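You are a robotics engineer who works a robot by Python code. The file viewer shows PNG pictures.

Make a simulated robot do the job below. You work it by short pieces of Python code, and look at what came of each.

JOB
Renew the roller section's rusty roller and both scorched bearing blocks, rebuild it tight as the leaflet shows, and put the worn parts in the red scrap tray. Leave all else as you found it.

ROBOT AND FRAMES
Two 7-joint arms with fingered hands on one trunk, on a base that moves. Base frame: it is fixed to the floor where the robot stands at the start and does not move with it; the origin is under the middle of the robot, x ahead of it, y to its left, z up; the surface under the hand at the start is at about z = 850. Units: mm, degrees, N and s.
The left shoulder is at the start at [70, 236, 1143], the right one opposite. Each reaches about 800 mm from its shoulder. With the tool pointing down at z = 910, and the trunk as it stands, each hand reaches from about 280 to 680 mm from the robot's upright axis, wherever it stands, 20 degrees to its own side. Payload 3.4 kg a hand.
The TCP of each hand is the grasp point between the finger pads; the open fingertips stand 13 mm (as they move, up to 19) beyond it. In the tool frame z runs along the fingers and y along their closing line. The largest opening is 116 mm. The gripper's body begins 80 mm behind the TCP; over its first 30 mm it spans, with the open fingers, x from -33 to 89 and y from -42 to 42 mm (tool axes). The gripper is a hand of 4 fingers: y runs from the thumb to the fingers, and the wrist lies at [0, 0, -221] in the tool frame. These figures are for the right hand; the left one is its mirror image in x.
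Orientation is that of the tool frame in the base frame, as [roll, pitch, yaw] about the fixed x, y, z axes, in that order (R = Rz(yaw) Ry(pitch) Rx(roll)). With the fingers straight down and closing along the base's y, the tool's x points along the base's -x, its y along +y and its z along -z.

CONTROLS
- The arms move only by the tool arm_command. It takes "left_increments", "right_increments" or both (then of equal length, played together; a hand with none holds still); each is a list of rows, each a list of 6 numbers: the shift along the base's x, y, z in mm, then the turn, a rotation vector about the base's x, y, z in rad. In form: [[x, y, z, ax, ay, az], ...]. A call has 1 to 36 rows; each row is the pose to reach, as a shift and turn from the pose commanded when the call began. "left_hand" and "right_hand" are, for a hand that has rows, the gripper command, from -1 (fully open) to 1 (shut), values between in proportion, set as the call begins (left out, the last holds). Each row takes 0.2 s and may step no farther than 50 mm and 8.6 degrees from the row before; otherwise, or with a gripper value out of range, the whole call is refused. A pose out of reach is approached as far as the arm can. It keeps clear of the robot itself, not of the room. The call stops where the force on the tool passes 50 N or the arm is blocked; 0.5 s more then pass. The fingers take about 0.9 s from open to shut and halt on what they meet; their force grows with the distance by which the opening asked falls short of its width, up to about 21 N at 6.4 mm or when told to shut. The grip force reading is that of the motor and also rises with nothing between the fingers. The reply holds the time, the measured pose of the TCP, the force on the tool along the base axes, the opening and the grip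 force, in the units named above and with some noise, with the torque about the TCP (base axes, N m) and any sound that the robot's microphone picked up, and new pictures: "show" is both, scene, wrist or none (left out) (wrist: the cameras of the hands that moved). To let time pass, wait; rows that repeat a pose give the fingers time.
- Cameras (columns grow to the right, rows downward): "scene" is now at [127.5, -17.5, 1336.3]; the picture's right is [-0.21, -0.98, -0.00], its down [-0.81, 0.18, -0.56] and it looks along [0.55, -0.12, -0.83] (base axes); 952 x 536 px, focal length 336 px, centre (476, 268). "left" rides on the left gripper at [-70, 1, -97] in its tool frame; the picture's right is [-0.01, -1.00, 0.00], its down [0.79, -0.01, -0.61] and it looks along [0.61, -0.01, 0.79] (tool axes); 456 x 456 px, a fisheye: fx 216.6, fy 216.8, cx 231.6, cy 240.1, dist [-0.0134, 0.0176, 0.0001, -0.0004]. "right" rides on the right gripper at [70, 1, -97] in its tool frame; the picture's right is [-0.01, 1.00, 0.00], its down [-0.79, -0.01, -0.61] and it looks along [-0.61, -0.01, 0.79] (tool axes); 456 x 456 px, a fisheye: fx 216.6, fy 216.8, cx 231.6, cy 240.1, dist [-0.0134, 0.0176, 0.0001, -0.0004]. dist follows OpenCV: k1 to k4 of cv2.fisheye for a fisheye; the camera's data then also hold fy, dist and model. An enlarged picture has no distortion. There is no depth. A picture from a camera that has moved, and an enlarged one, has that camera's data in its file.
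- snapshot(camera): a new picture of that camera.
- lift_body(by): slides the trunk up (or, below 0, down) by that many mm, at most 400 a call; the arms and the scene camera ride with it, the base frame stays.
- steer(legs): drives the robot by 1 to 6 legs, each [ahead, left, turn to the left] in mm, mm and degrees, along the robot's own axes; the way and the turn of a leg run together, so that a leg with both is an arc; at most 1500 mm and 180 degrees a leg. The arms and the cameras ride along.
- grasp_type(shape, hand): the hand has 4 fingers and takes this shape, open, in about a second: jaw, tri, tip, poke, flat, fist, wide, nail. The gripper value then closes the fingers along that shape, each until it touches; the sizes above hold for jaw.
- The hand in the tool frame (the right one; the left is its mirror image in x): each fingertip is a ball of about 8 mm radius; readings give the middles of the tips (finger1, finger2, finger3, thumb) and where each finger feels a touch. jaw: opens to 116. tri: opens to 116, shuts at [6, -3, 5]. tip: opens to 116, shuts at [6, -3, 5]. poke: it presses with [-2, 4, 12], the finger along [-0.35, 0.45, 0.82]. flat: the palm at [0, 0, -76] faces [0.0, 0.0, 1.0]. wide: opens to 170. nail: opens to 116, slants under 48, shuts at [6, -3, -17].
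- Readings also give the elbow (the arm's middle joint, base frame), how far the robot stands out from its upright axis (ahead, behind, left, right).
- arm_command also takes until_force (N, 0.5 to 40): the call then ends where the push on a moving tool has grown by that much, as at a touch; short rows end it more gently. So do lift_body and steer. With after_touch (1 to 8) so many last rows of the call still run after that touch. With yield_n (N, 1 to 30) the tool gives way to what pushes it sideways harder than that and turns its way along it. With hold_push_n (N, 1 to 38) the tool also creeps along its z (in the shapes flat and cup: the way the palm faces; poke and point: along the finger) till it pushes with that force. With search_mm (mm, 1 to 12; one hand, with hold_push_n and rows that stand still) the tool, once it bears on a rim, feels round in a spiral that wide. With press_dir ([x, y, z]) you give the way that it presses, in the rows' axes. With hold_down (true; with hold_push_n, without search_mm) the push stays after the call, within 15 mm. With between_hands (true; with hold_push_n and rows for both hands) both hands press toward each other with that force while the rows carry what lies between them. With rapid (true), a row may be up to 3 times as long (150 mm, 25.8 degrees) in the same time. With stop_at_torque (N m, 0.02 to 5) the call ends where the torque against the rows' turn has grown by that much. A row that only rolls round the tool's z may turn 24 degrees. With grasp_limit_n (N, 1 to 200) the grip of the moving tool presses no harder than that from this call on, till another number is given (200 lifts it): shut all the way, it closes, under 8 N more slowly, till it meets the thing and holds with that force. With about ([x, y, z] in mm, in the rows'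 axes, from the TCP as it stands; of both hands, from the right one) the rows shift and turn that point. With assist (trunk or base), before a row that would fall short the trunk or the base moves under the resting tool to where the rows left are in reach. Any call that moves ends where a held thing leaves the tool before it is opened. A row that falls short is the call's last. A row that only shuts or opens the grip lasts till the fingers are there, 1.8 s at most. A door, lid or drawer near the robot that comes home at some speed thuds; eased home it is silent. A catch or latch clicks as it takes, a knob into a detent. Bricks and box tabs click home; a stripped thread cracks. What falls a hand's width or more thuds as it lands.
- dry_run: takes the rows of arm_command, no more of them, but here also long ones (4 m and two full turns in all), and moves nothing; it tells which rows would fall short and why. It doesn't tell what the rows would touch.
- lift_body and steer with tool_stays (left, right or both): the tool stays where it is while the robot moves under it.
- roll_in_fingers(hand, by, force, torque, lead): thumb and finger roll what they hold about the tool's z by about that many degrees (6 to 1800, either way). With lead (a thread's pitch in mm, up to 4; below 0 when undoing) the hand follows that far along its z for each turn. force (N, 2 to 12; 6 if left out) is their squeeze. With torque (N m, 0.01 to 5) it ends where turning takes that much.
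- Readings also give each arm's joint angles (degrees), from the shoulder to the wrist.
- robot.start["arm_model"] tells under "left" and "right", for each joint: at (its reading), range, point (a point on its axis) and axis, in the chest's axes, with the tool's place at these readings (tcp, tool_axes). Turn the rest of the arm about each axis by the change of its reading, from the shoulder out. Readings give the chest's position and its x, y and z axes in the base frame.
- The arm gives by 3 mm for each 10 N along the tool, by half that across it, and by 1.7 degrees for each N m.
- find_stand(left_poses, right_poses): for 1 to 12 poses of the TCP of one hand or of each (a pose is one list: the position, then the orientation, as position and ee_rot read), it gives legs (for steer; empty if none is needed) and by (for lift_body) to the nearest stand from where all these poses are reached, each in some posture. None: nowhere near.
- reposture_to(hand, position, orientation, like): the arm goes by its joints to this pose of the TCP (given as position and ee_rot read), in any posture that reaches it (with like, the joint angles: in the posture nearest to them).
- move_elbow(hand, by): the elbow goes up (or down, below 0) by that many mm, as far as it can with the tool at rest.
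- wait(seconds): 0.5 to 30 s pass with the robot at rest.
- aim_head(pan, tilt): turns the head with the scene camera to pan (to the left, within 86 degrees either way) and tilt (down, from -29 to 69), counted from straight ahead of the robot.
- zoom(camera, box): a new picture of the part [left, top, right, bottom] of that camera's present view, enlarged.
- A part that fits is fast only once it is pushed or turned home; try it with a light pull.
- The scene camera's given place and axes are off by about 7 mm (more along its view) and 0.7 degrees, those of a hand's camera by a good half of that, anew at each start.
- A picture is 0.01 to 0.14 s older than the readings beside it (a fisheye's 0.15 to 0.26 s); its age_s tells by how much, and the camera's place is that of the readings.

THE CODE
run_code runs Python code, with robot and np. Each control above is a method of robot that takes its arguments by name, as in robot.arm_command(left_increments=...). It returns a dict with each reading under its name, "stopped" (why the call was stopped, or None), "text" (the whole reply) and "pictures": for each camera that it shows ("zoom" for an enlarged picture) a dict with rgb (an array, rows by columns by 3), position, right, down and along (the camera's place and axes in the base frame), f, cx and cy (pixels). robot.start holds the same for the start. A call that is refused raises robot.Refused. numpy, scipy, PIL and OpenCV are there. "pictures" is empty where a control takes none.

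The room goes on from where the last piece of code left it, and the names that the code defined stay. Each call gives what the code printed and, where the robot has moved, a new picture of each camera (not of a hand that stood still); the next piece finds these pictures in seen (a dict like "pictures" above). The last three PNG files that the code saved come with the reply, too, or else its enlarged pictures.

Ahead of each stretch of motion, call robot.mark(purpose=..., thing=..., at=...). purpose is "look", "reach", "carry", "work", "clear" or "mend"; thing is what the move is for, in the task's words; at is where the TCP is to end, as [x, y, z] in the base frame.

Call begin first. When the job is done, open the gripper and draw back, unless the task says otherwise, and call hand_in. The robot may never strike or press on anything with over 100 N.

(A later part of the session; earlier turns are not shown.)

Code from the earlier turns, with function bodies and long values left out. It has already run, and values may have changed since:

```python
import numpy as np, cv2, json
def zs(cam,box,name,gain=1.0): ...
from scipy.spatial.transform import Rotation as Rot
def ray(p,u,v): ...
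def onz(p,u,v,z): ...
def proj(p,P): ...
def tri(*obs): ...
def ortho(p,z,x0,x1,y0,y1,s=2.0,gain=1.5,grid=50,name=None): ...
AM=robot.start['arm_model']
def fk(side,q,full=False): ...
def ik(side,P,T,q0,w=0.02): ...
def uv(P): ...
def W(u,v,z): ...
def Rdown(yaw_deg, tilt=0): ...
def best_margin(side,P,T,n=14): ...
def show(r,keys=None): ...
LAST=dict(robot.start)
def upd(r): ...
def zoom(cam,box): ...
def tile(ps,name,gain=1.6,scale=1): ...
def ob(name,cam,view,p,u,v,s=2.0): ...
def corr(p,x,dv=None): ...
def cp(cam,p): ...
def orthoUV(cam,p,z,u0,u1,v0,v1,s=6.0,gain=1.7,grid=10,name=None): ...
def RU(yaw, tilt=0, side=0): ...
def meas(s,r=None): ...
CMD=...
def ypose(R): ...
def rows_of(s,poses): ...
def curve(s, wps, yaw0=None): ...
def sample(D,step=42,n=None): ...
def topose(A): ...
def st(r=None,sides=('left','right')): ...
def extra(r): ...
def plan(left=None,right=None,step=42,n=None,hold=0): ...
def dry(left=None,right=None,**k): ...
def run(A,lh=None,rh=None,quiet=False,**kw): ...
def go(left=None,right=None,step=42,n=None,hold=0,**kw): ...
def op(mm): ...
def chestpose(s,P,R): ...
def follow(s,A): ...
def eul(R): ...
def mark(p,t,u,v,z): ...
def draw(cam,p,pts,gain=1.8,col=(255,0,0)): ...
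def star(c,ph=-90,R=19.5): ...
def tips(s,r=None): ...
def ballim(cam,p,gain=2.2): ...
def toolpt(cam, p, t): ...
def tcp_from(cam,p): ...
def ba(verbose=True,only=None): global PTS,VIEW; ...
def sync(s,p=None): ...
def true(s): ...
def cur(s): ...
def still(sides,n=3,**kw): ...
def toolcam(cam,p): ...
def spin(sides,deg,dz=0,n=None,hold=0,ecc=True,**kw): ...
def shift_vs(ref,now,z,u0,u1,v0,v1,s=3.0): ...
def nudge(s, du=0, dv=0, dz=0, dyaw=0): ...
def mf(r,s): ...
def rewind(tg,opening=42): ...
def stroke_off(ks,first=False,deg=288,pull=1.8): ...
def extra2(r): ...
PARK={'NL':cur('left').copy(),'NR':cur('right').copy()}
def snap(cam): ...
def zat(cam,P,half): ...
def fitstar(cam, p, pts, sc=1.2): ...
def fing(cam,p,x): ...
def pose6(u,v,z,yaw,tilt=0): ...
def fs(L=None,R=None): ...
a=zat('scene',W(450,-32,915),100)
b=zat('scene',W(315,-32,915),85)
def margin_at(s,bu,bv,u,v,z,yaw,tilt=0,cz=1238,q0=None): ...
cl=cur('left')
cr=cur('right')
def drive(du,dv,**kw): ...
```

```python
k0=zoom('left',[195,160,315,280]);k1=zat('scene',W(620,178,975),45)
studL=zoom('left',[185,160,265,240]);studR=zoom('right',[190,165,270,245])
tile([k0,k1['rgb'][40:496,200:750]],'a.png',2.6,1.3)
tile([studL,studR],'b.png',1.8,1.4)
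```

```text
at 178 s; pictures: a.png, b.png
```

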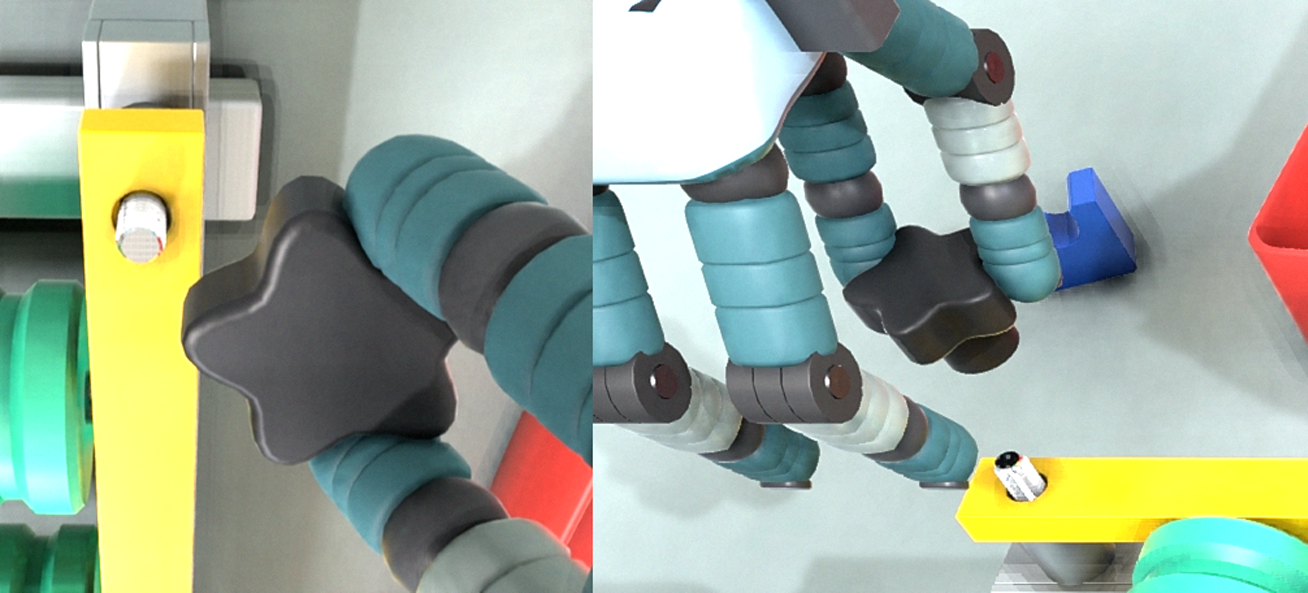

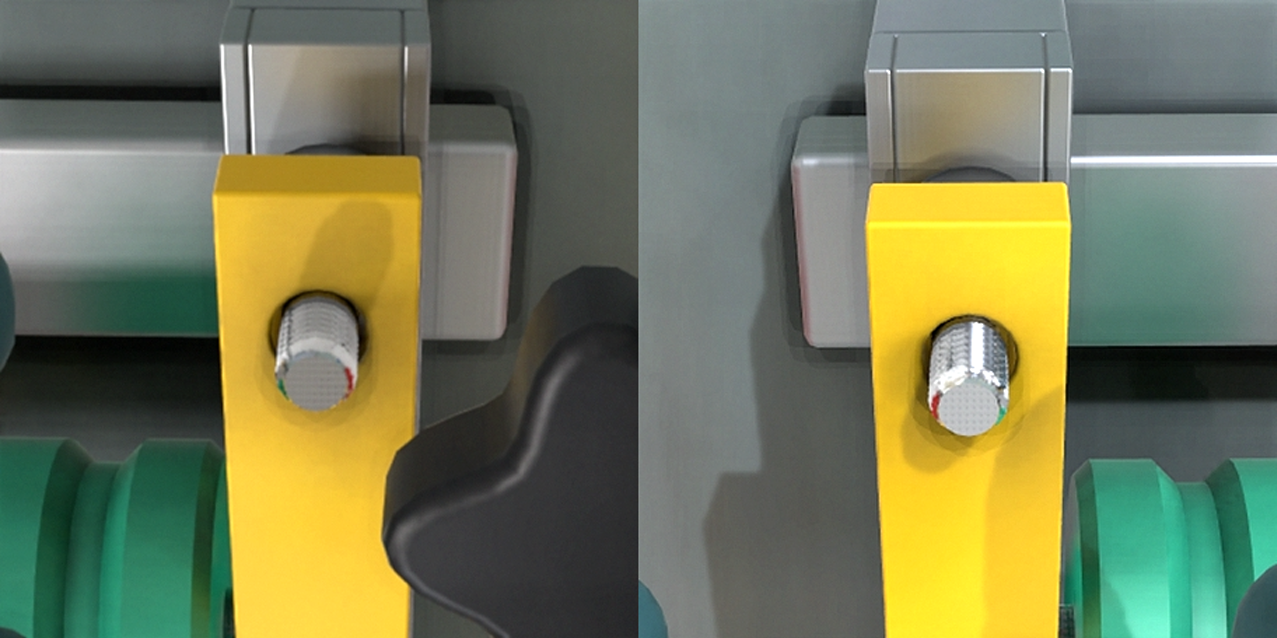

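```python
mark("mend","far left star knob",594,169,985)
# the stud's top in the tool frame, then in the table frame as the hand sees it
for s,p,a in(('left',studL,(317,381)),('right',studR,(969-638,406))):
    for z in(39.0,40.0,41.0):
        t=onz(toolcam(s,p),a[0]/1.4,a[1]/1.4,z);print(s,t.round(1),uv(meas(s)[0]+meas(s)[1]@t))
CMD['left']=[W(594.8,177.3,984.2),RU(89.9)];CMD['right']=[W(593.7,-245.3,985),RU(89.9)]
r=still(['left'],1,lh=1,grasp_limit_n=9)
print(r['left_fingertips'])
k0=zoom('left',[175,165,295,285]);k1=zat('scene',W(595,178,975),45)
tile([k0,k1['rgb'][40:496,200:750]],'a.png',3,1.3)
```

```text
left [ 5.8  2.4 39. ] [592.1 171.3 945.3]
left [ 6.3  2.4 40. ] [592.  170.8 944.3]
left [ 6.9  2.5 41. ] [592.  170.2 943.3]
right [-15.5   1.7  39. ] [ 592.  -229.3  946. ]
right [-16.1   1.7  40. ] [ 592.  -228.7  945. ]
right [-16.7   1.7  41. ] [ 592.  -228.1  944. ]
STOPPED: stopped in row 1 (left hand): the held thing left the tool; the commanded pose is now the measured one
  > left_mean force: [0.33, 0.07, -0.52]
  > right_mean force: [0.12, 0.22, -0.05]
  > left joints allow a turn about the tool's z of: [180.0, -160.0]
  > stopped in row 1 (left hand): the held thing left the tool; the commanded pose is now the measured one
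L uvz [594.8 176.5 984.1] ypr [89.9 -0.  -0.1] err [0. 0. 0.] F [-0.4 -0.2  0.4] T [ 0.03 -0.01  0.01] open 7.3 gf 0.1 q [  76   52  -71   65 -101   93   12]
[[-19.0, 8.5, 5.3], [19.6, 10.3, 4.7], [19.2, -11.5, 5.1], [-18.6, -14.0, 5.2]]
at 180 s; pictures: scene, left, a.png
```

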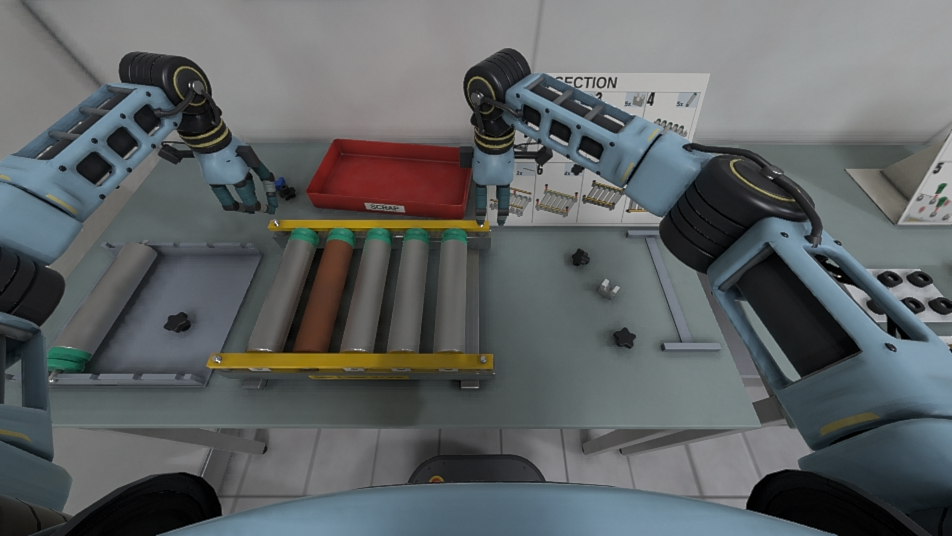

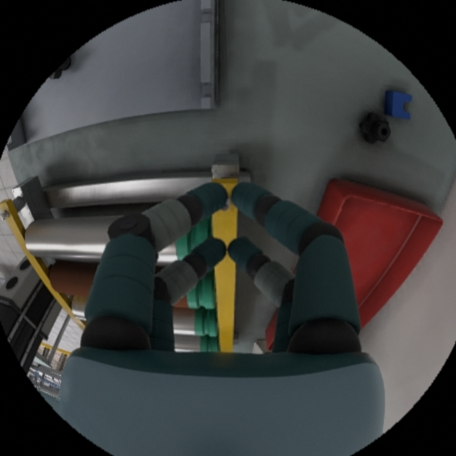

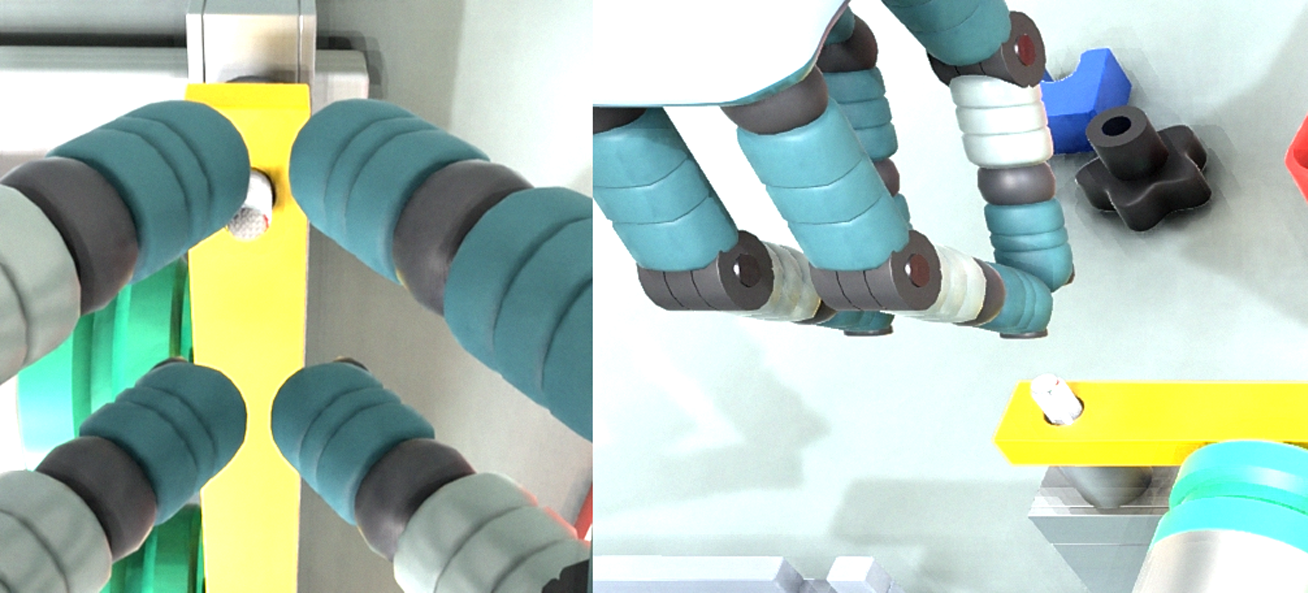

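```python
k2=zoom('left',[345,75,425,155]);k3=zat('scene',W(770,235,865),45)
tile([k2],'a.png',2.6,1.6);tile([k3],'b.png',2,1.2)
print(LAST['text'])
```

```text
time_s: 179.4
left_position: [615.7, -76.4, 984.1]
left_ee_rot: [-180.0, -0.1, -113.7]
left_wrist_force: [-0.4, 0.0, 0.4]
left_mean force: [0.33, 0.07, -0.52]
left_torque: [0.02, -0.02, 0.01]
left_opening: 7.3
left_grasp_force: 0.1
left_shape: tri
left_fingertips: [[-19.0, 8.5, 5.3], [19.6, 10.3, 4.7], [19.2, -11.5, 5.1], [-18.6, -14.0, 5.2]]
left_joint angles: [75.7, 51.5, -70.9, 65.0, -101.4, 93.1, 11.5]
left_elbow: [346.3, 76.7, 1198.7]
right_position: [445.5, -464.7, 984.0]
right_ee_rot: [-180.0, 0.2, -113.7]
right_wrist_force: [0.1, -0.3, -0.3]
right_mean force: [0.12, 0.22, -0.05]
right_torque: [-0.02, 0.01, 0.01]
right_opening: 45.6
right_grasp_force: 0.0
right_shape: jaw
right_fingertips: [[18.7, 31.1, 5.5], [-19.2, 30.7, 4.8], [-18.0, -31.4, 5.9], [18.7, -29.7, 4.0]]
right_joint angles: [80.4, 6.5, -78.3, 58.1, -103.8, 93.5, 50.3]
right_elbow: [154.4, -575.3, 1195.0]
left joints allow a turn about the tool's z of: [180.0, -160.0]
trunk travel left (down, up): [-742.0, 198.0]
robot x, y, heading: [-62.3, -219.4, -23.5]
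stands out: [626.0, 263.0, 503.0, 309.0]
chest position: [-57.3, -218.2, 1234.0]
chest axes: [[0.917, -0.3989, -0.0035], [0.3989, 0.917, -0.0013], [0.0037, -0.0002, 1.0]]
head pan, tilt: [0.0, 56.1]
stopped in row 1 (left hand): the held thing left the tool; the commanded pose is now the measured one
at 180 s; pictures: a.png, b.png
```

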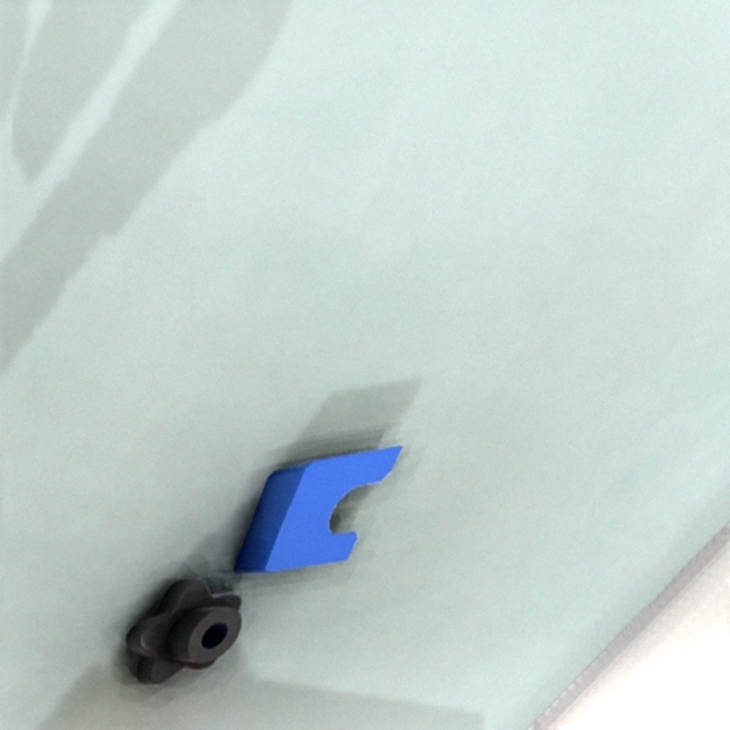

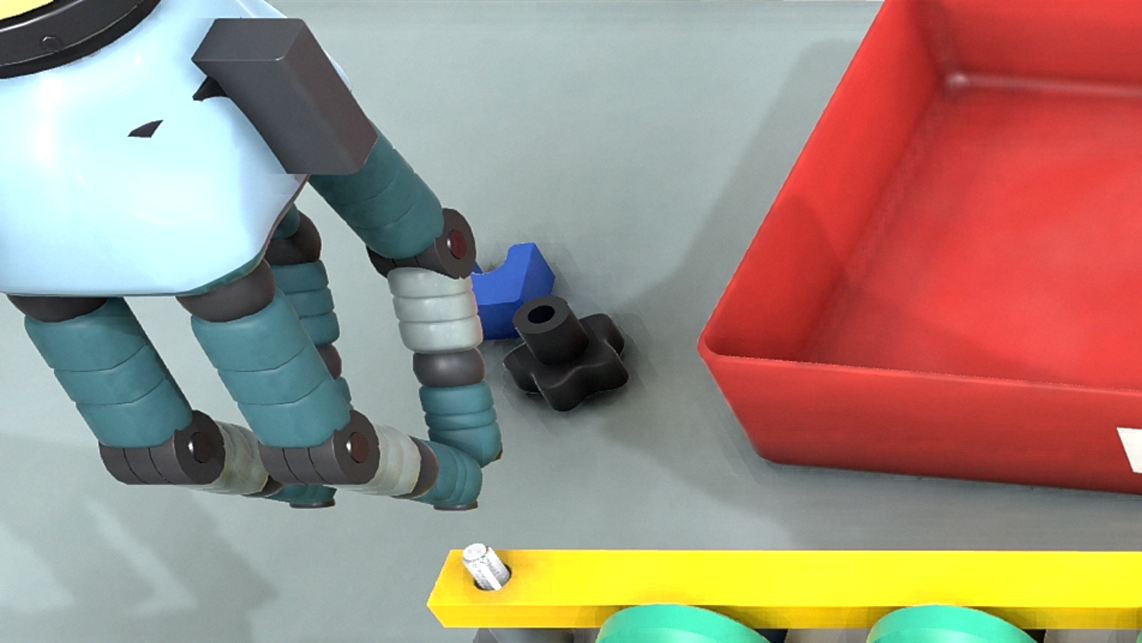

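```python
for s,p,a,b in(('left',studL,(220,325),(420,325)),('right',studR,(872-638,355),(1068-638,355))):
    print(s,[(z,round(float(np.linalg.norm(onz(toolcam(s,p),a[0]/1.4,a[1]/1.4,z)-onz(toolcam(s,p),b[0]/1.4,b[1]/1.4,z))),2)) for z in(47,50,53)])
CMD['left']=[W(594.7,177.1,984.2),RU(89.9)];CMD['right']=[W(593.7,-245.5,984.7),RU(89.9)]
mark("reach","far yellow bar",592.3,180.9,936)
r=go(left=[(592.3,180.9,960,90),(592.3,180.9,936,90)],right=[(592,-239.3,960,90),(592,-239.3,936,90)],step=18,lh=op(36),rh=op(36))
a=zoom('left',[175,165,295,285]);b=zoom('right',[175,165,295,285]);tile([a,b],'a.png',2,1.4)
c=zat('scene',W(594,-232,935),45);d=zat('scene',W(594,170,935),45);tile([d['rgb'][:,250:700],c['rgb'][:,250:700]],'b.png',2,1.3)
gL,gR=a,b
```

```text
left [(47, 19.83), (50, 20.24), (53, 20.64)]
right [(47, 19.57), (50, 19.98), (53, 20.38)]
  > left joints allow a turn about the tool's z of: [180.0, -160.0]
  > right joints allow a turn about the tool's z of: [120.0, -220.0]
L uvz [591.8 180.3 936.1] ypr [89.9 -0.  -0.1] err [-0.5 -0.6  0.1] F [ 0.9  0.  -0.1] T [ 0.01 -0.01  0.02] open 35.9 gf 0.0 q [  71   51  -72   63 -102   87   10]
R uvz [ 593.1 -240.5  935.7] ypr [89.9  0.   0.2] err [ 1.1 -1.2 -0.3] F [ 0.1  0.4 -0.2] T [-0.02 -0.02 -0.01] open 34.8 gf 0.0 q [  76    5  -81   55 -106   88   49]
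at 181 s; pictures: scene, right, left, a.png, b.png
```

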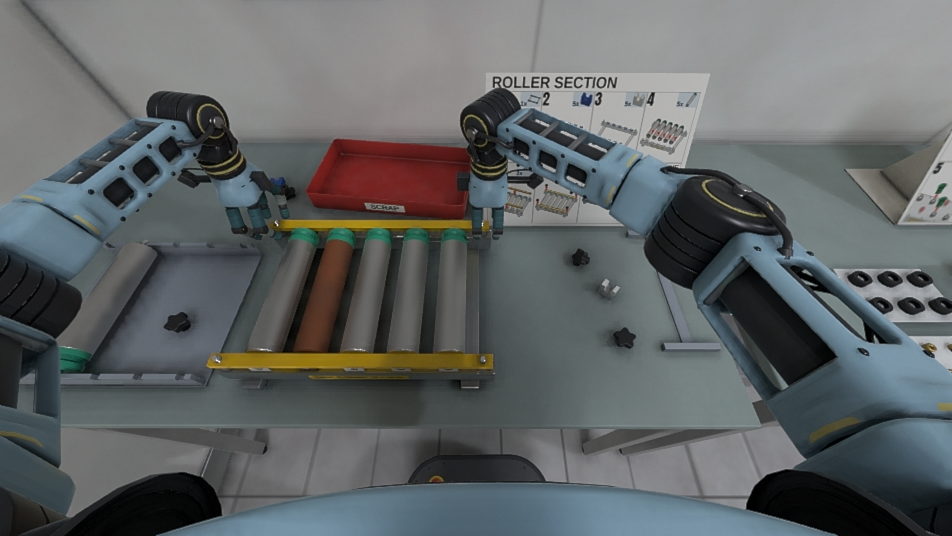

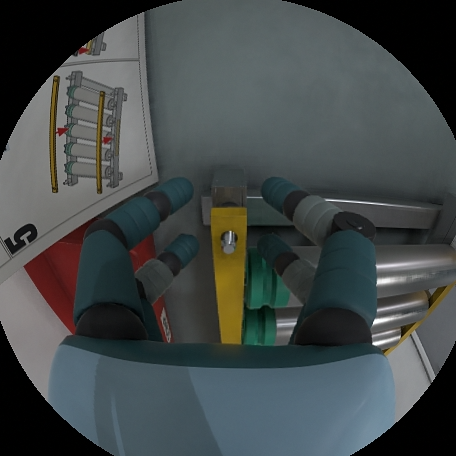

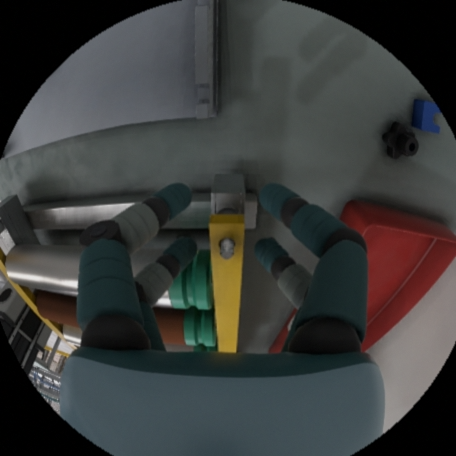

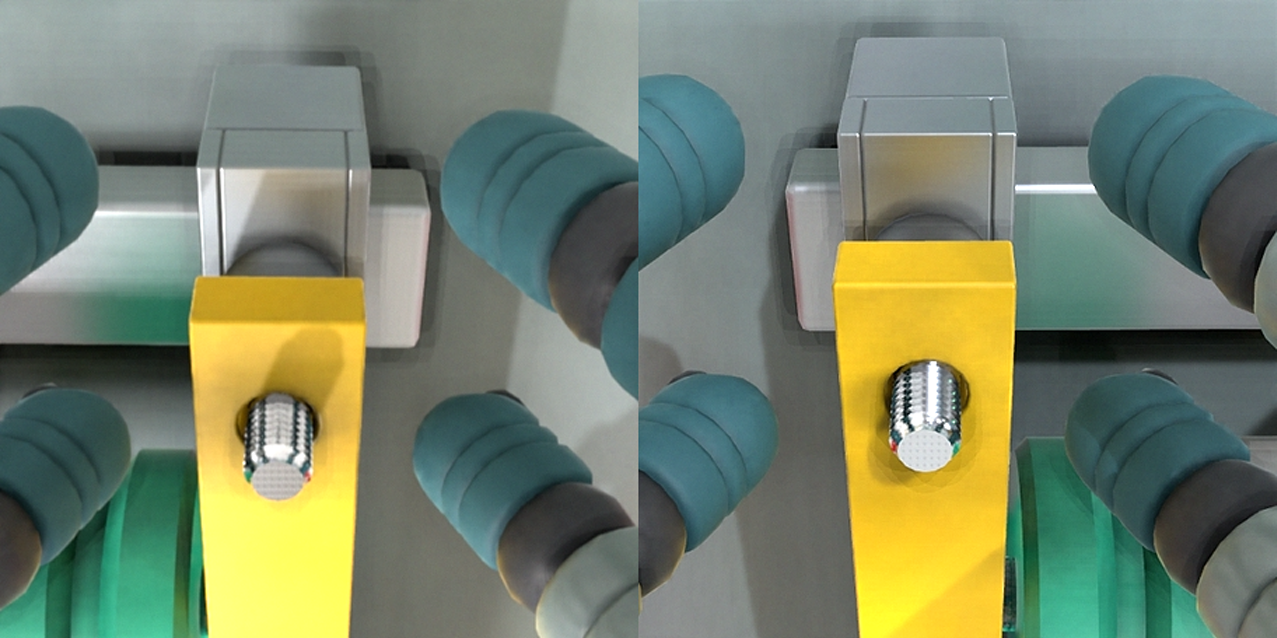

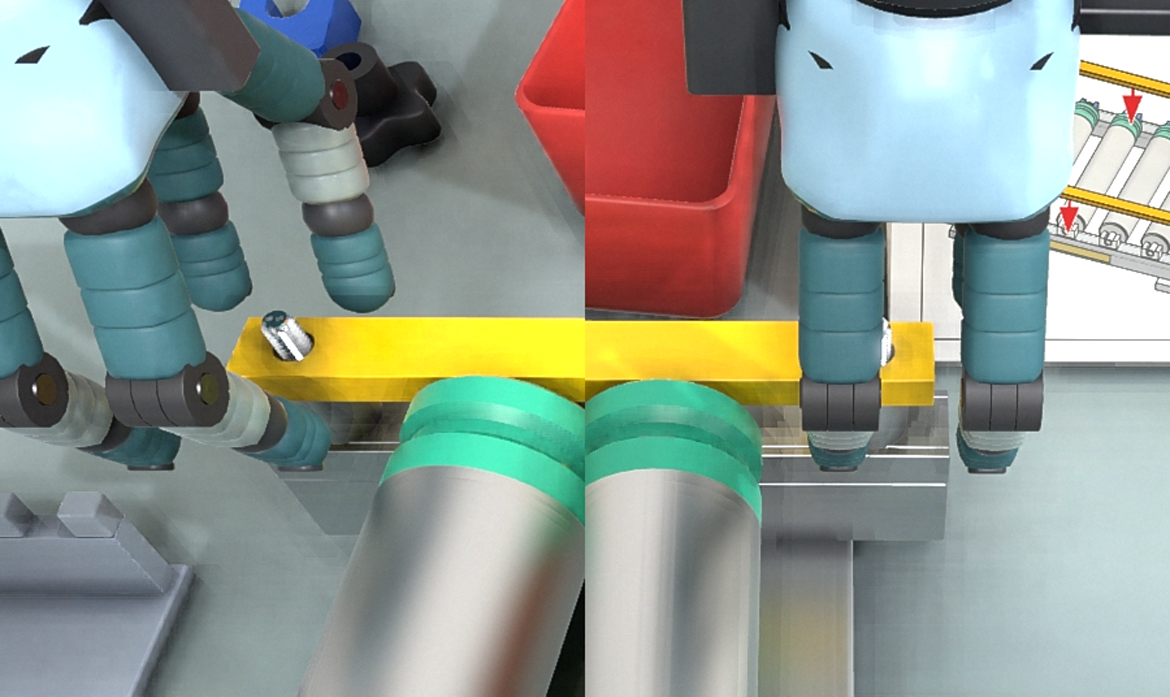

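```python
def pairz(s,p,a,b,w,sc=1.4):
    q=toolcam(s,p);f=lambda z:np.linalg.norm(onz(q,a[0]/sc,a[1]/sc,z)-onz(q,b[0]/sc,b[1]/sc,z))
    z=0+(w-f(0))/(f(10)-f(0))*10
    return ((onz(q,a[0]/sc,a[1]/sc,z)+onz(q,b[0]/sc,b[1]/sc,z))/2).round(1)
print(pairz('left',gL,(190,322),(366,322),20),pairz('right',gR,(833-638,282),(1017-638,282),20))
for s,p0,a,p1,b,d in(('left',studL,(317,193),gL,(278,322),[-3.8,2.4,48.2]),('right',studR,(968-638,225),gR,(925-638,282),[-6.2,1.7,48.7])):
    q0=toolcam(s,p0);q1=toolcam(s,p1);q0['position']=q0['position']-np.array(d)
    print(s,tri((q0,a[0]/1.4,a[1]/1.4),(q1,b[0]/1.4,b[1]/1.4)))
r=still(['left','right'],1,lh=1,rh=1,grasp_limit_n=18)
print(r['left_fingertips'],r['right_fingertips'])
```

```text
[-2.4 -0.6  3.1] [4.9 0.6 2.9]
left (array([-7.2, -0.4, -4.2]), [0.4, 0.4])
right (array([-0.5,  0.2, 12.1]), [0.3, 0.3])
  > left_mean force: [0.04, -0.07, -0.13]
  > left_touch: [-, [18.4, 9.0, 4.2], [19.0, -10.8, 3.8], -]
  > right_mean force: [0.16, -0.01, -0.06]
  > right_touch: [-, [-19.3, 10.3, 3.6], [-18.9, -10.2, 4.1], -]
  > left joints allow a turn about the tool's z of: [180.0, -160.0]
  > right joints allow a turn about the tool's z of: [120.0, -220.0]
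L uvz [592.  180.3 935.6] ypr [89.9 -0.  -0.1] err [-0.3 -0.6 -0.4] F [-0.5  0.9 -2. ] T [ 0.01 -0.02 -0.02] open 6.2 gf 18.1 q [  71   51  -72   64 -102   87   10]
R uvz [ 592.9 -241.4  935.2] ypr [89.9  0.   0.2] err [ 0.9 -2.1 -0.8] F [-0.7 -0.3 -0.7] T [-0.02  0.    0.  ] open 3.0 gf 18.0 q [  76    5  -81   55 -106   88   50]
[[-18.5, 3.6, 3.8], [18.7, 14.5, 3.9], [19.1, -16.2, 3.8], [-19.7, -6.4, 3.3]] [[19.1, 5.9, 3.8], [-19.4, 15.5, 4.4], [-18.1, -14.9, 4.1], [19.3, -3.1, 3.2]]
at 184 s; pictures: scene, right, left
```

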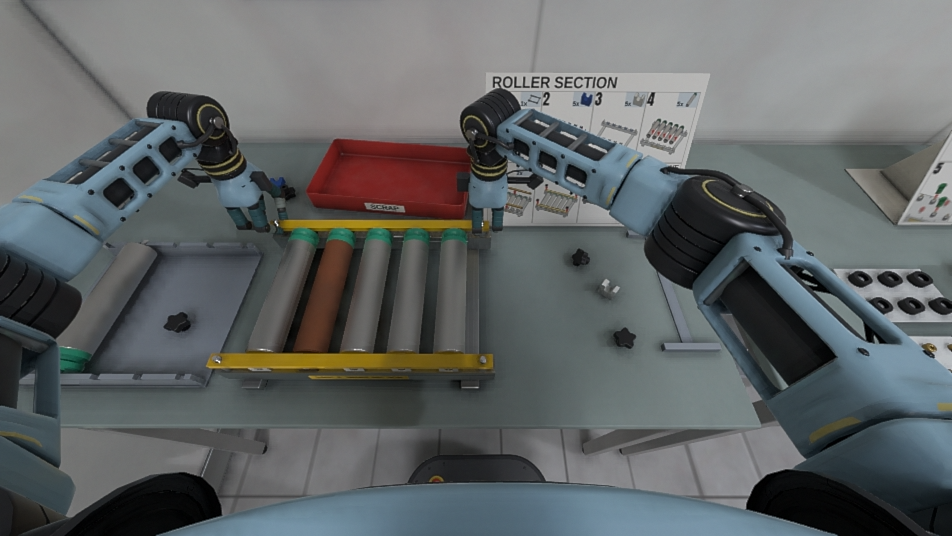

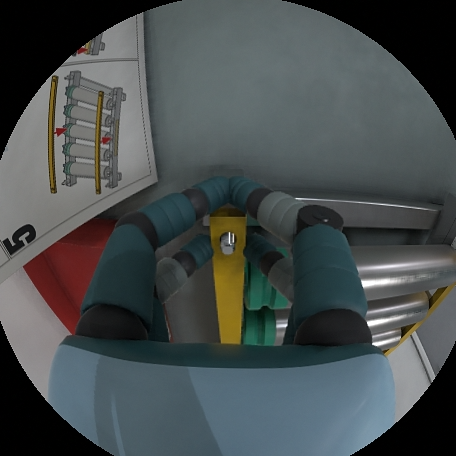

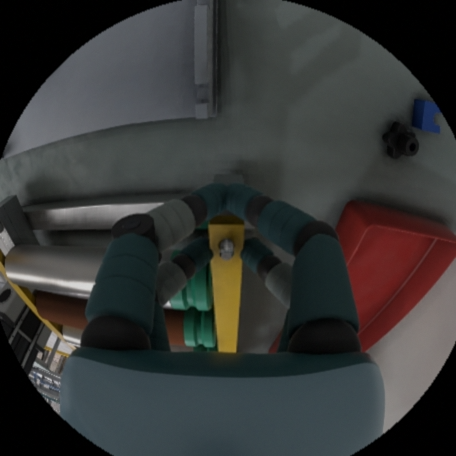

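```python
mark("carry","far yellow bar",430,-301,864)
cl=cur('left');cr=cur('right')
GRAB={'far':(cl.copy(),cr.copy())}
r=go(left=[(*cl[:2],970,90)],right=[(*cr[:2],970,90)],step=6,hold=2,until_force=12)
print(r['left_fingertips'],r['right_fingertips'])
a=zoom('left',[175,165,295,285]);b=zoom('right',[175,165,295,285]);tile([a,b],'a.png',2,1.4)
hL,hR=a,b
```

```text
> left_mean force: [0.09, -0.09, -1.06]
  > left_touch: [-, [18.9, 8.5, 3.9], [19.1, -10.6, 4.2], -]
  > right_mean force: [0.17, 0.26, -1.03]
  > right_touch: [-, [-19.4, 9.7, 4.2], [-19.6, -10.4, 4.1], -]
  > left joints allow a turn about the tool's z of: [180.0, -160.0]
  > right joints allow a turn about the tool's z of: [120.0, -220.0]
L uvz [592.6 182.1 970.4] ypr [89.9 -0.  -0.1] err [0.3 1.2 0.4] F [-0.6 -0.8 -0.8] T [-0.   -0.04 -0.03] open 6.2 gf 17.7 q [  74   52  -71   65 -102   92   11]
R uvz [ 591.1 -240.2  969.7] ypr [89.9  0.   0.2] err [-0.9 -0.9 -0.3] F [ 0.7  0.4 -2. ] T [-0.01  0.01 -0.01] open 3.5 gf 18.2 q [  79    5  -79   57 -104   92   51]
[[-18.5, 3.6, 3.8], [18.7, 14.5, 3.9], [19.1, -16.2, 3.8], [-19.7, -6.4, 3.3]] [[19.1, 5.9, 3.8], [-19.4, 15.5, 4.4], [-18.1, -14.9, 4.1], [19.3, -3.1, 3.2]]
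at 188 s; pictures: scene, right, left, a.png
```

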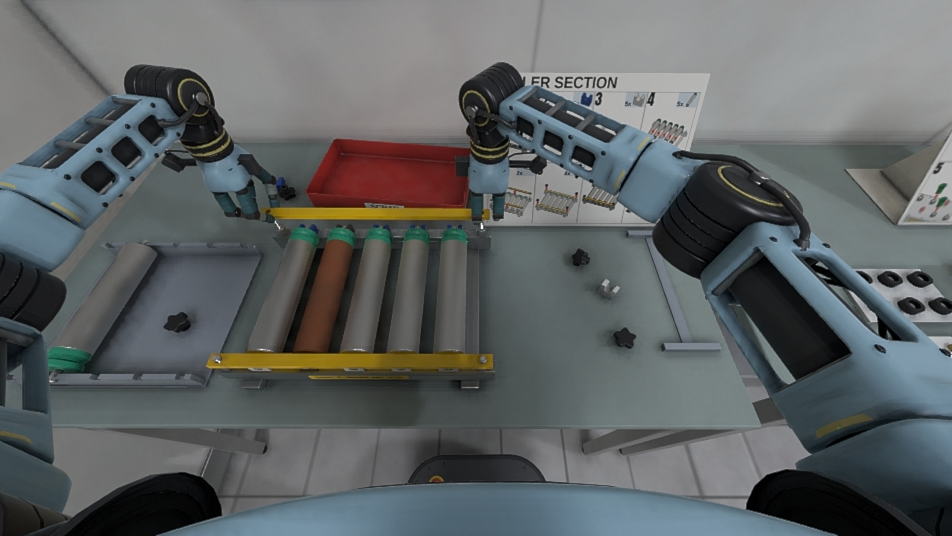

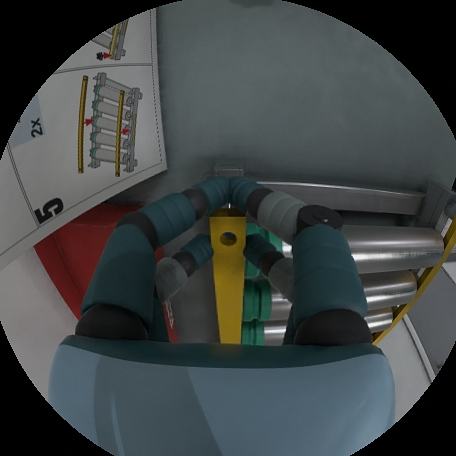

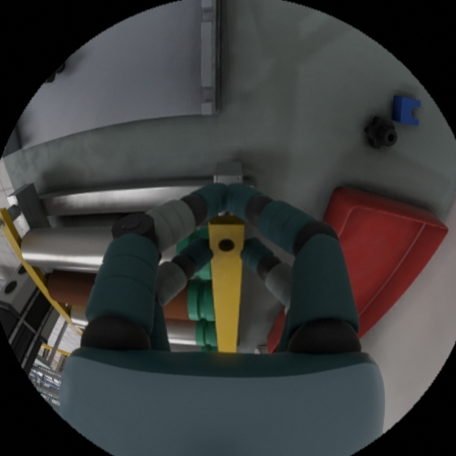

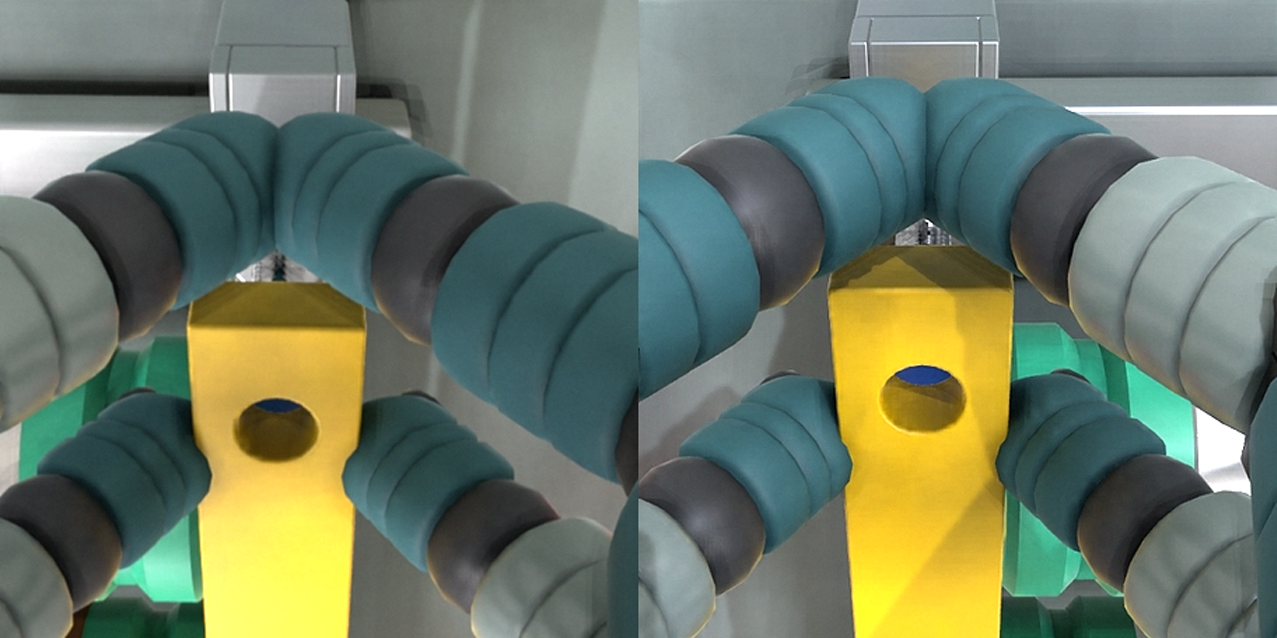

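```python
def both(ds,step=36,**kw):
    cl=cur('left');cr=cur('right')
    L=[tuple(cl+np.r_[d,np.zeros(6-len(d))]) for d in ds];R=[tuple(cr+np.r_[d,np.zeros(6-len(d))]) for d in ds]
    return go(left=L,right=R,step=step,**kw)
sFar=zat('scene',W(592,-30,925),100)
cl=cur('left');cr=cur('right')
ds=[(-150,-440,-2),(-162,-482,-30),(-162,-482,-85)]
dry(left=[tuple(cl+np.r_[d,0,0,0]) for d in ds],right=[tuple(cr+np.r_[d,0,0,0]) for d in ds])
r=both(ds,step=30)
a=zoom('left',[175,165,295,285]);b=zoom('right',[175,165,295,285]);tile([a,b],'a.png',2,1.4)
tile([sFar],'b.png',1.8,1.3)
```

```text
15 rows: every row is in reach
left fingertips at the last pose, as now bent (base frame): [[277.0, -431.0, 881.0], [253.0, -461.0, 881.0], [280.0, -473.0, 881.0], [286.0, -435.0, 882.0]]
right fingertips at the last pose, as now bent (base frame): [[91.0, -849.0, 881.0], [98.0, -811.0, 881.0], [125.0, -823.0, 881.0], [100.0, -853.0, 881.0]]
  > left_touch: [-, [18.2, 8.9, 4.3], [18.4, -11.8, 4.1], -]
  > right_touch: [-, [-19.1, 10.3, 3.7], [-18.6, -10.0, 3.5], -]
  > left joints allow a turn about the tool's z of: [250.0, -110.0]
  > right joints allow a turn about the tool's z of: [160.0, -180.0]
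L uvz [ 431.  -301.9  884. ] ypr [89.9 -0.1  0.1] err [ 0.7 -0.8 -1. ] F [ 0.   1.  -1.9] T [ 0.03 -0.03  0.02] open 6.2 gf 17.9 q [  65    2  -86   83 -115   90   80]
R uvz [ 431.4 -723.4  884.7] ypr [89.9  0.   0.3] err [ 1.4 -2.1 -0.3] F [-0.1 -1.  -0.8] T [-0.02  0.01  0.03] open 3.4 gf 17.9 q [ 56  86 -77  94 -94  70   8]
at 198 s; pictures: scene, right, left, a.png, b.png
```

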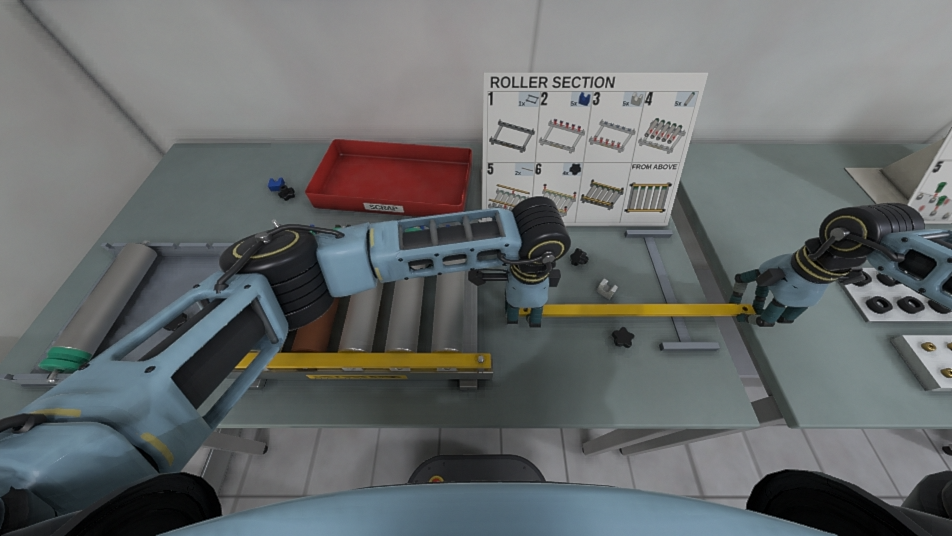

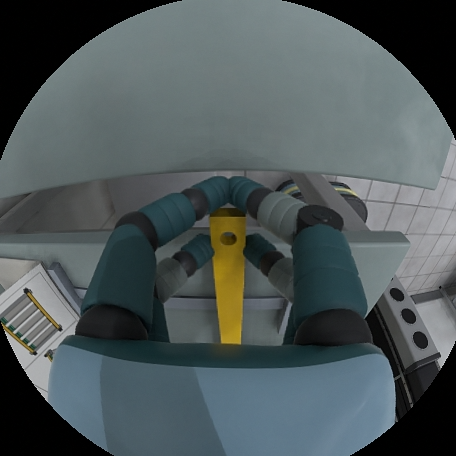

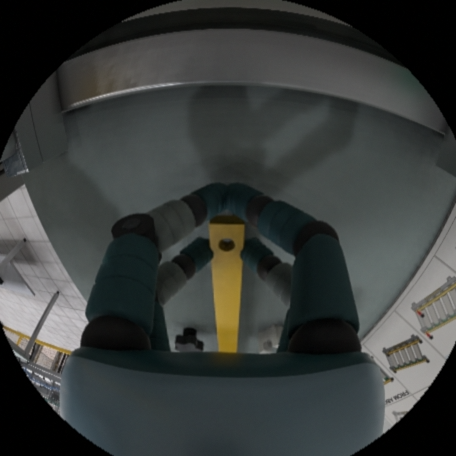

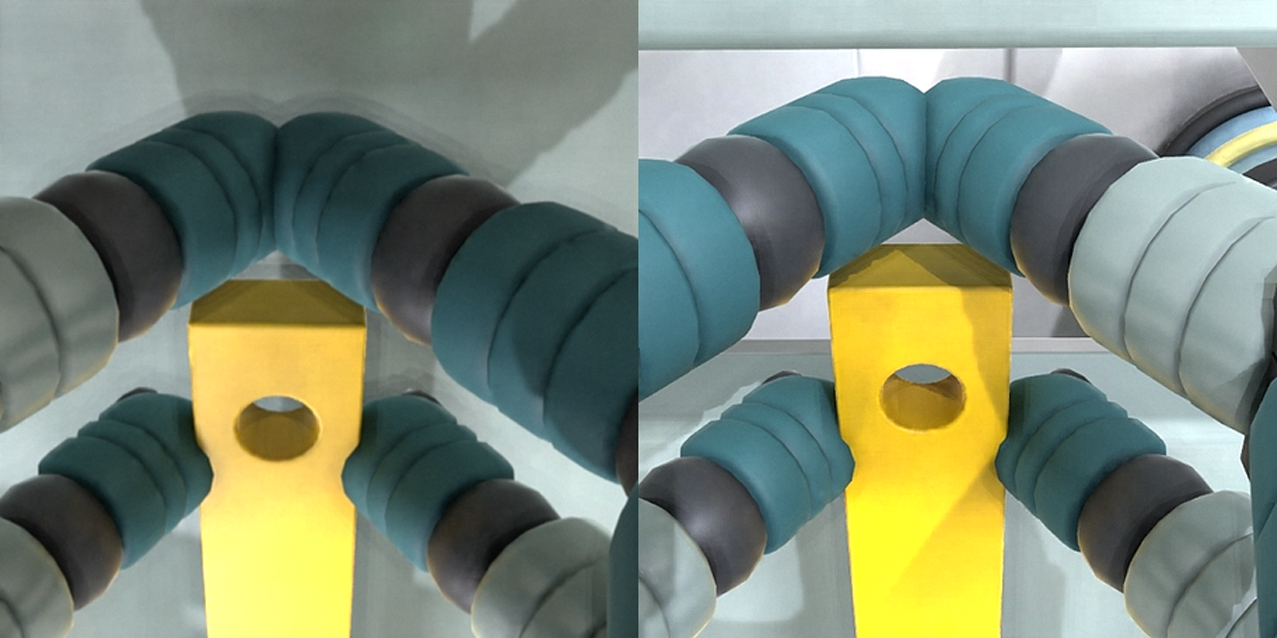

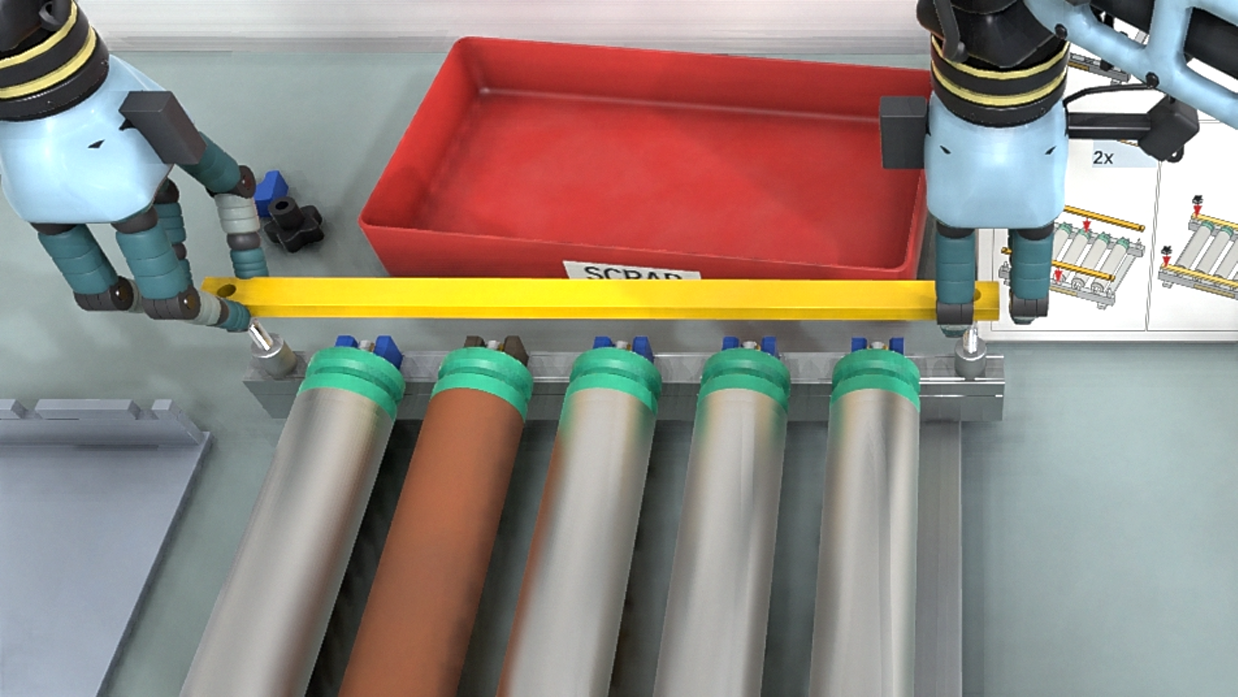

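```python
cl=cur('left');cr=cur('right')
r=go(left=[(*cl[:2],864.5,90)],right=[(*cr[:2],867.5,90)],step=4,hold=2,until_force=3)
```

```text
> left_mean force: [0.39, 1.44, -1.15]
  > left_touch: [-, [18.9, 8.8, 4.4], [19.0, -10.6, 4.5], -]
  > right_mean force: [-0.09, -1.25, -0.86]
  > right_touch: [-, [-19.2, 10.2, 3.3], [-19.2, -10.2, 3.6], -]
  > left joints allow a turn about the tool's z of: [250.0, -110.0]
  > right joints allow a turn about the tool's z of: [160.0, -180.0]
L uvz [ 430.8 -302.7  865.2] ypr [89.9 -0.1  0.1] err [ 0.5 -1.6  0.7] F [-0.7  1.6 -0.2] T [ 0.07  0.04 -0.01] open 6.2 gf 17.5 q [  64    2  -88   81 -116   87   79]
R uvz [ 429.  -722.4  866.7] ypr [89.9  0.   0.3] err [-1.  -1.1 -0.8] F [ 0.2 -1.1 -0.5] T [-0.02 -0.02  0.01] open 3.4 gf 18.5 q [ 55  85 -78  93 -94  67   8]
at 202 s; pictures: scene, right, left
```

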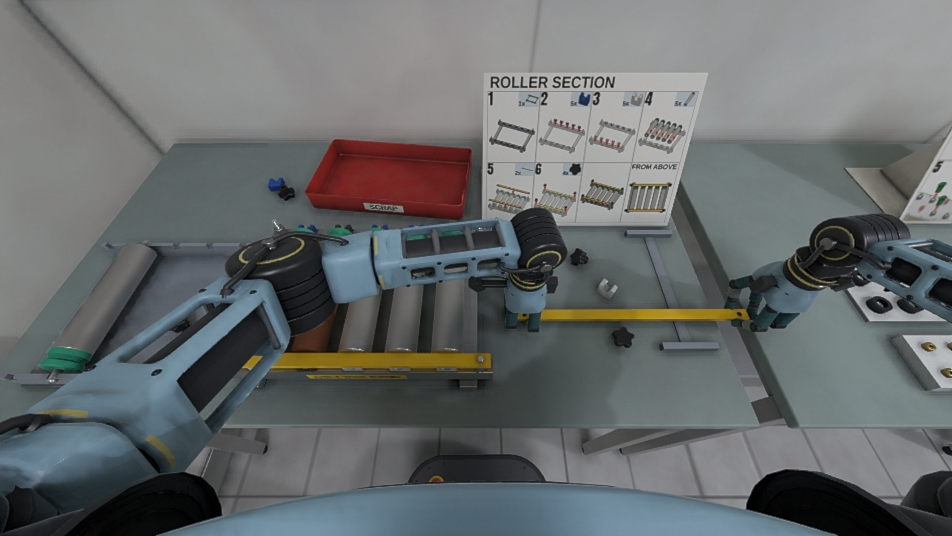

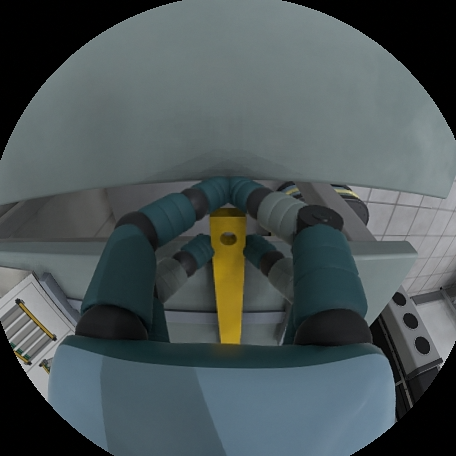

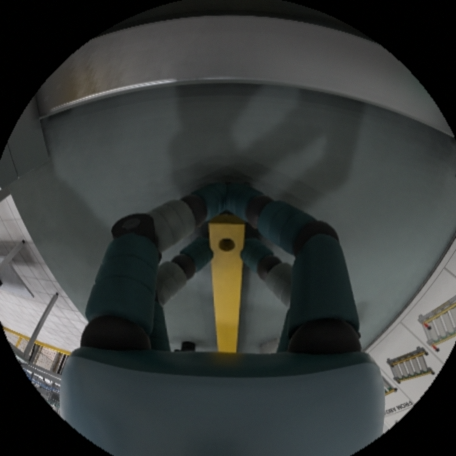

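```python
r=both([(0,0,-4)],step=1.5,hold=2,until_force=2.5)
```

```text
STOPPED: stopped in row 5 (left hand): the force on the tool changed by as much as was asked; the commanded pose now lies on the row's line, as far along as the tool got
  > left_touch: [-, [19.0, 9.1, 4.1], [19.7, -10.8, 4.3], -]
  > right_touch: [-, [-18.7, 10.2, 4.3], [-18.7, -10.3, 4.1], -]
  > left joints allow a turn about the tool's z of: [250.0, -110.0]
  > right joints allow a turn about the tool's z of: [160.0, -180.0]
  > stopped in row 5 (left hand): the force on the tool changed by as much as was asked; the commanded pose now lies on the row's line, as far along as the tool got
L uvz [ 430.2 -302.3  863. ] ypr [89.9 -0.1  0. ] err [0. 0. 0.] F [-0.3 -0.7 -0.7] T [0.03 0.03 0.01] open 6.2 gf 18.5 q [  64    2  -88   81 -116   87   79]
R uvz [ 430.2 -723.2  864.5] ypr [89.9  0.   0.3] err [0. 0. 0.] F [ 0.  -0.9 -0.8] T [-0.04 -0.01  0.01] open 3.4 gf 18.0 q [ 54  85 -78  92 -94  67   8]
at 206 s; pictures: scene, right
```

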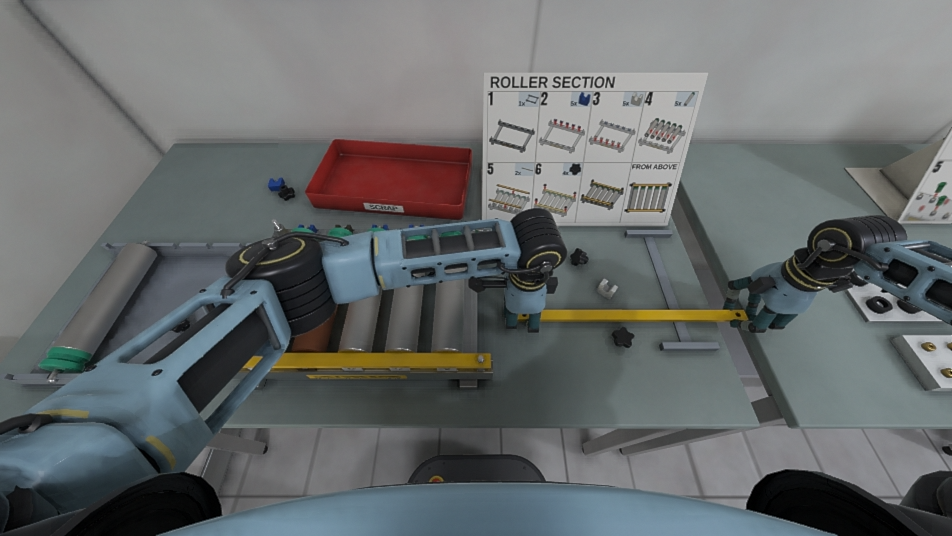

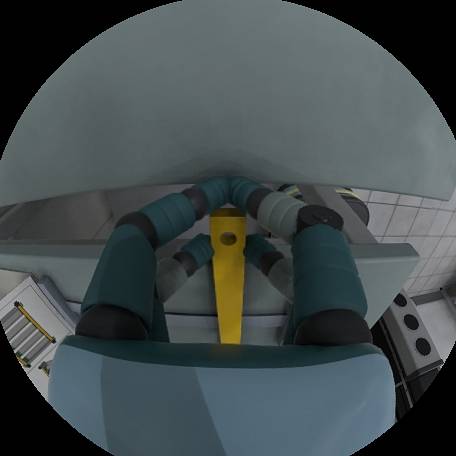

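```python
PARK['farbar']=(cur('left').copy(),cur('right').copy())
mark("clear","far yellow bar",430,-302,900)
r=still(['left','right'],2,lh=op(36),rh=op(36),quiet=True)
pfL=zoom('left',[175,165,295,285]);pfR=zoom('right',[175,165,295,285])
mark("reach","near yellow bar",321.5,180,935)
CMD['left']=[W(430.4,-302.4,862.8),RU(89.9)];CMD['right']=[W(430,-723,864.5),RU(89.9)]
r=go(left=[(430.4,-302.4,900,90),(415,-270,970,90),(321.5,180.5,970,90)],right=[(430,-723,902,90),(415,-690,970,90),(320.3,-240.2,970,90)])
nL=zoom('left',[175,165,295,285]);nR=zoom('right',[175,165,295,285]);tile([nL,nR],'a.png',2,1.4);tile([pfL,pfR],'b.png',2,1.4)
```

```text
> left joints allow a turn about the tool's z of: [190.0, -140.0]
  > right joints allow a turn about the tool's z of: [70.0, -270.0]
L uvz [322.3 180.2 969.9] ypr [89.9 -0.1  0. ] err [ 0.8 -0.3 -0.1] F [0.4 0.4 0.5] T [-0.01  0.01  0.  ] open 35.9 gf 0.1 q [ 58 111 -72 134 -91  73  25]
R uvz [ 321.1 -242.1  969.7] ypr [89.9  0.   0.3] err [ 0.8 -1.9 -0.3] F [0.6 0.3 1.2] T [ 0.02 -0.04  0.02] open 36.0 gf 0.0 q [  69   23  -82  127 -106  101  101]
at 213 s; pictures: scene, right, left, a.png, b.png
```

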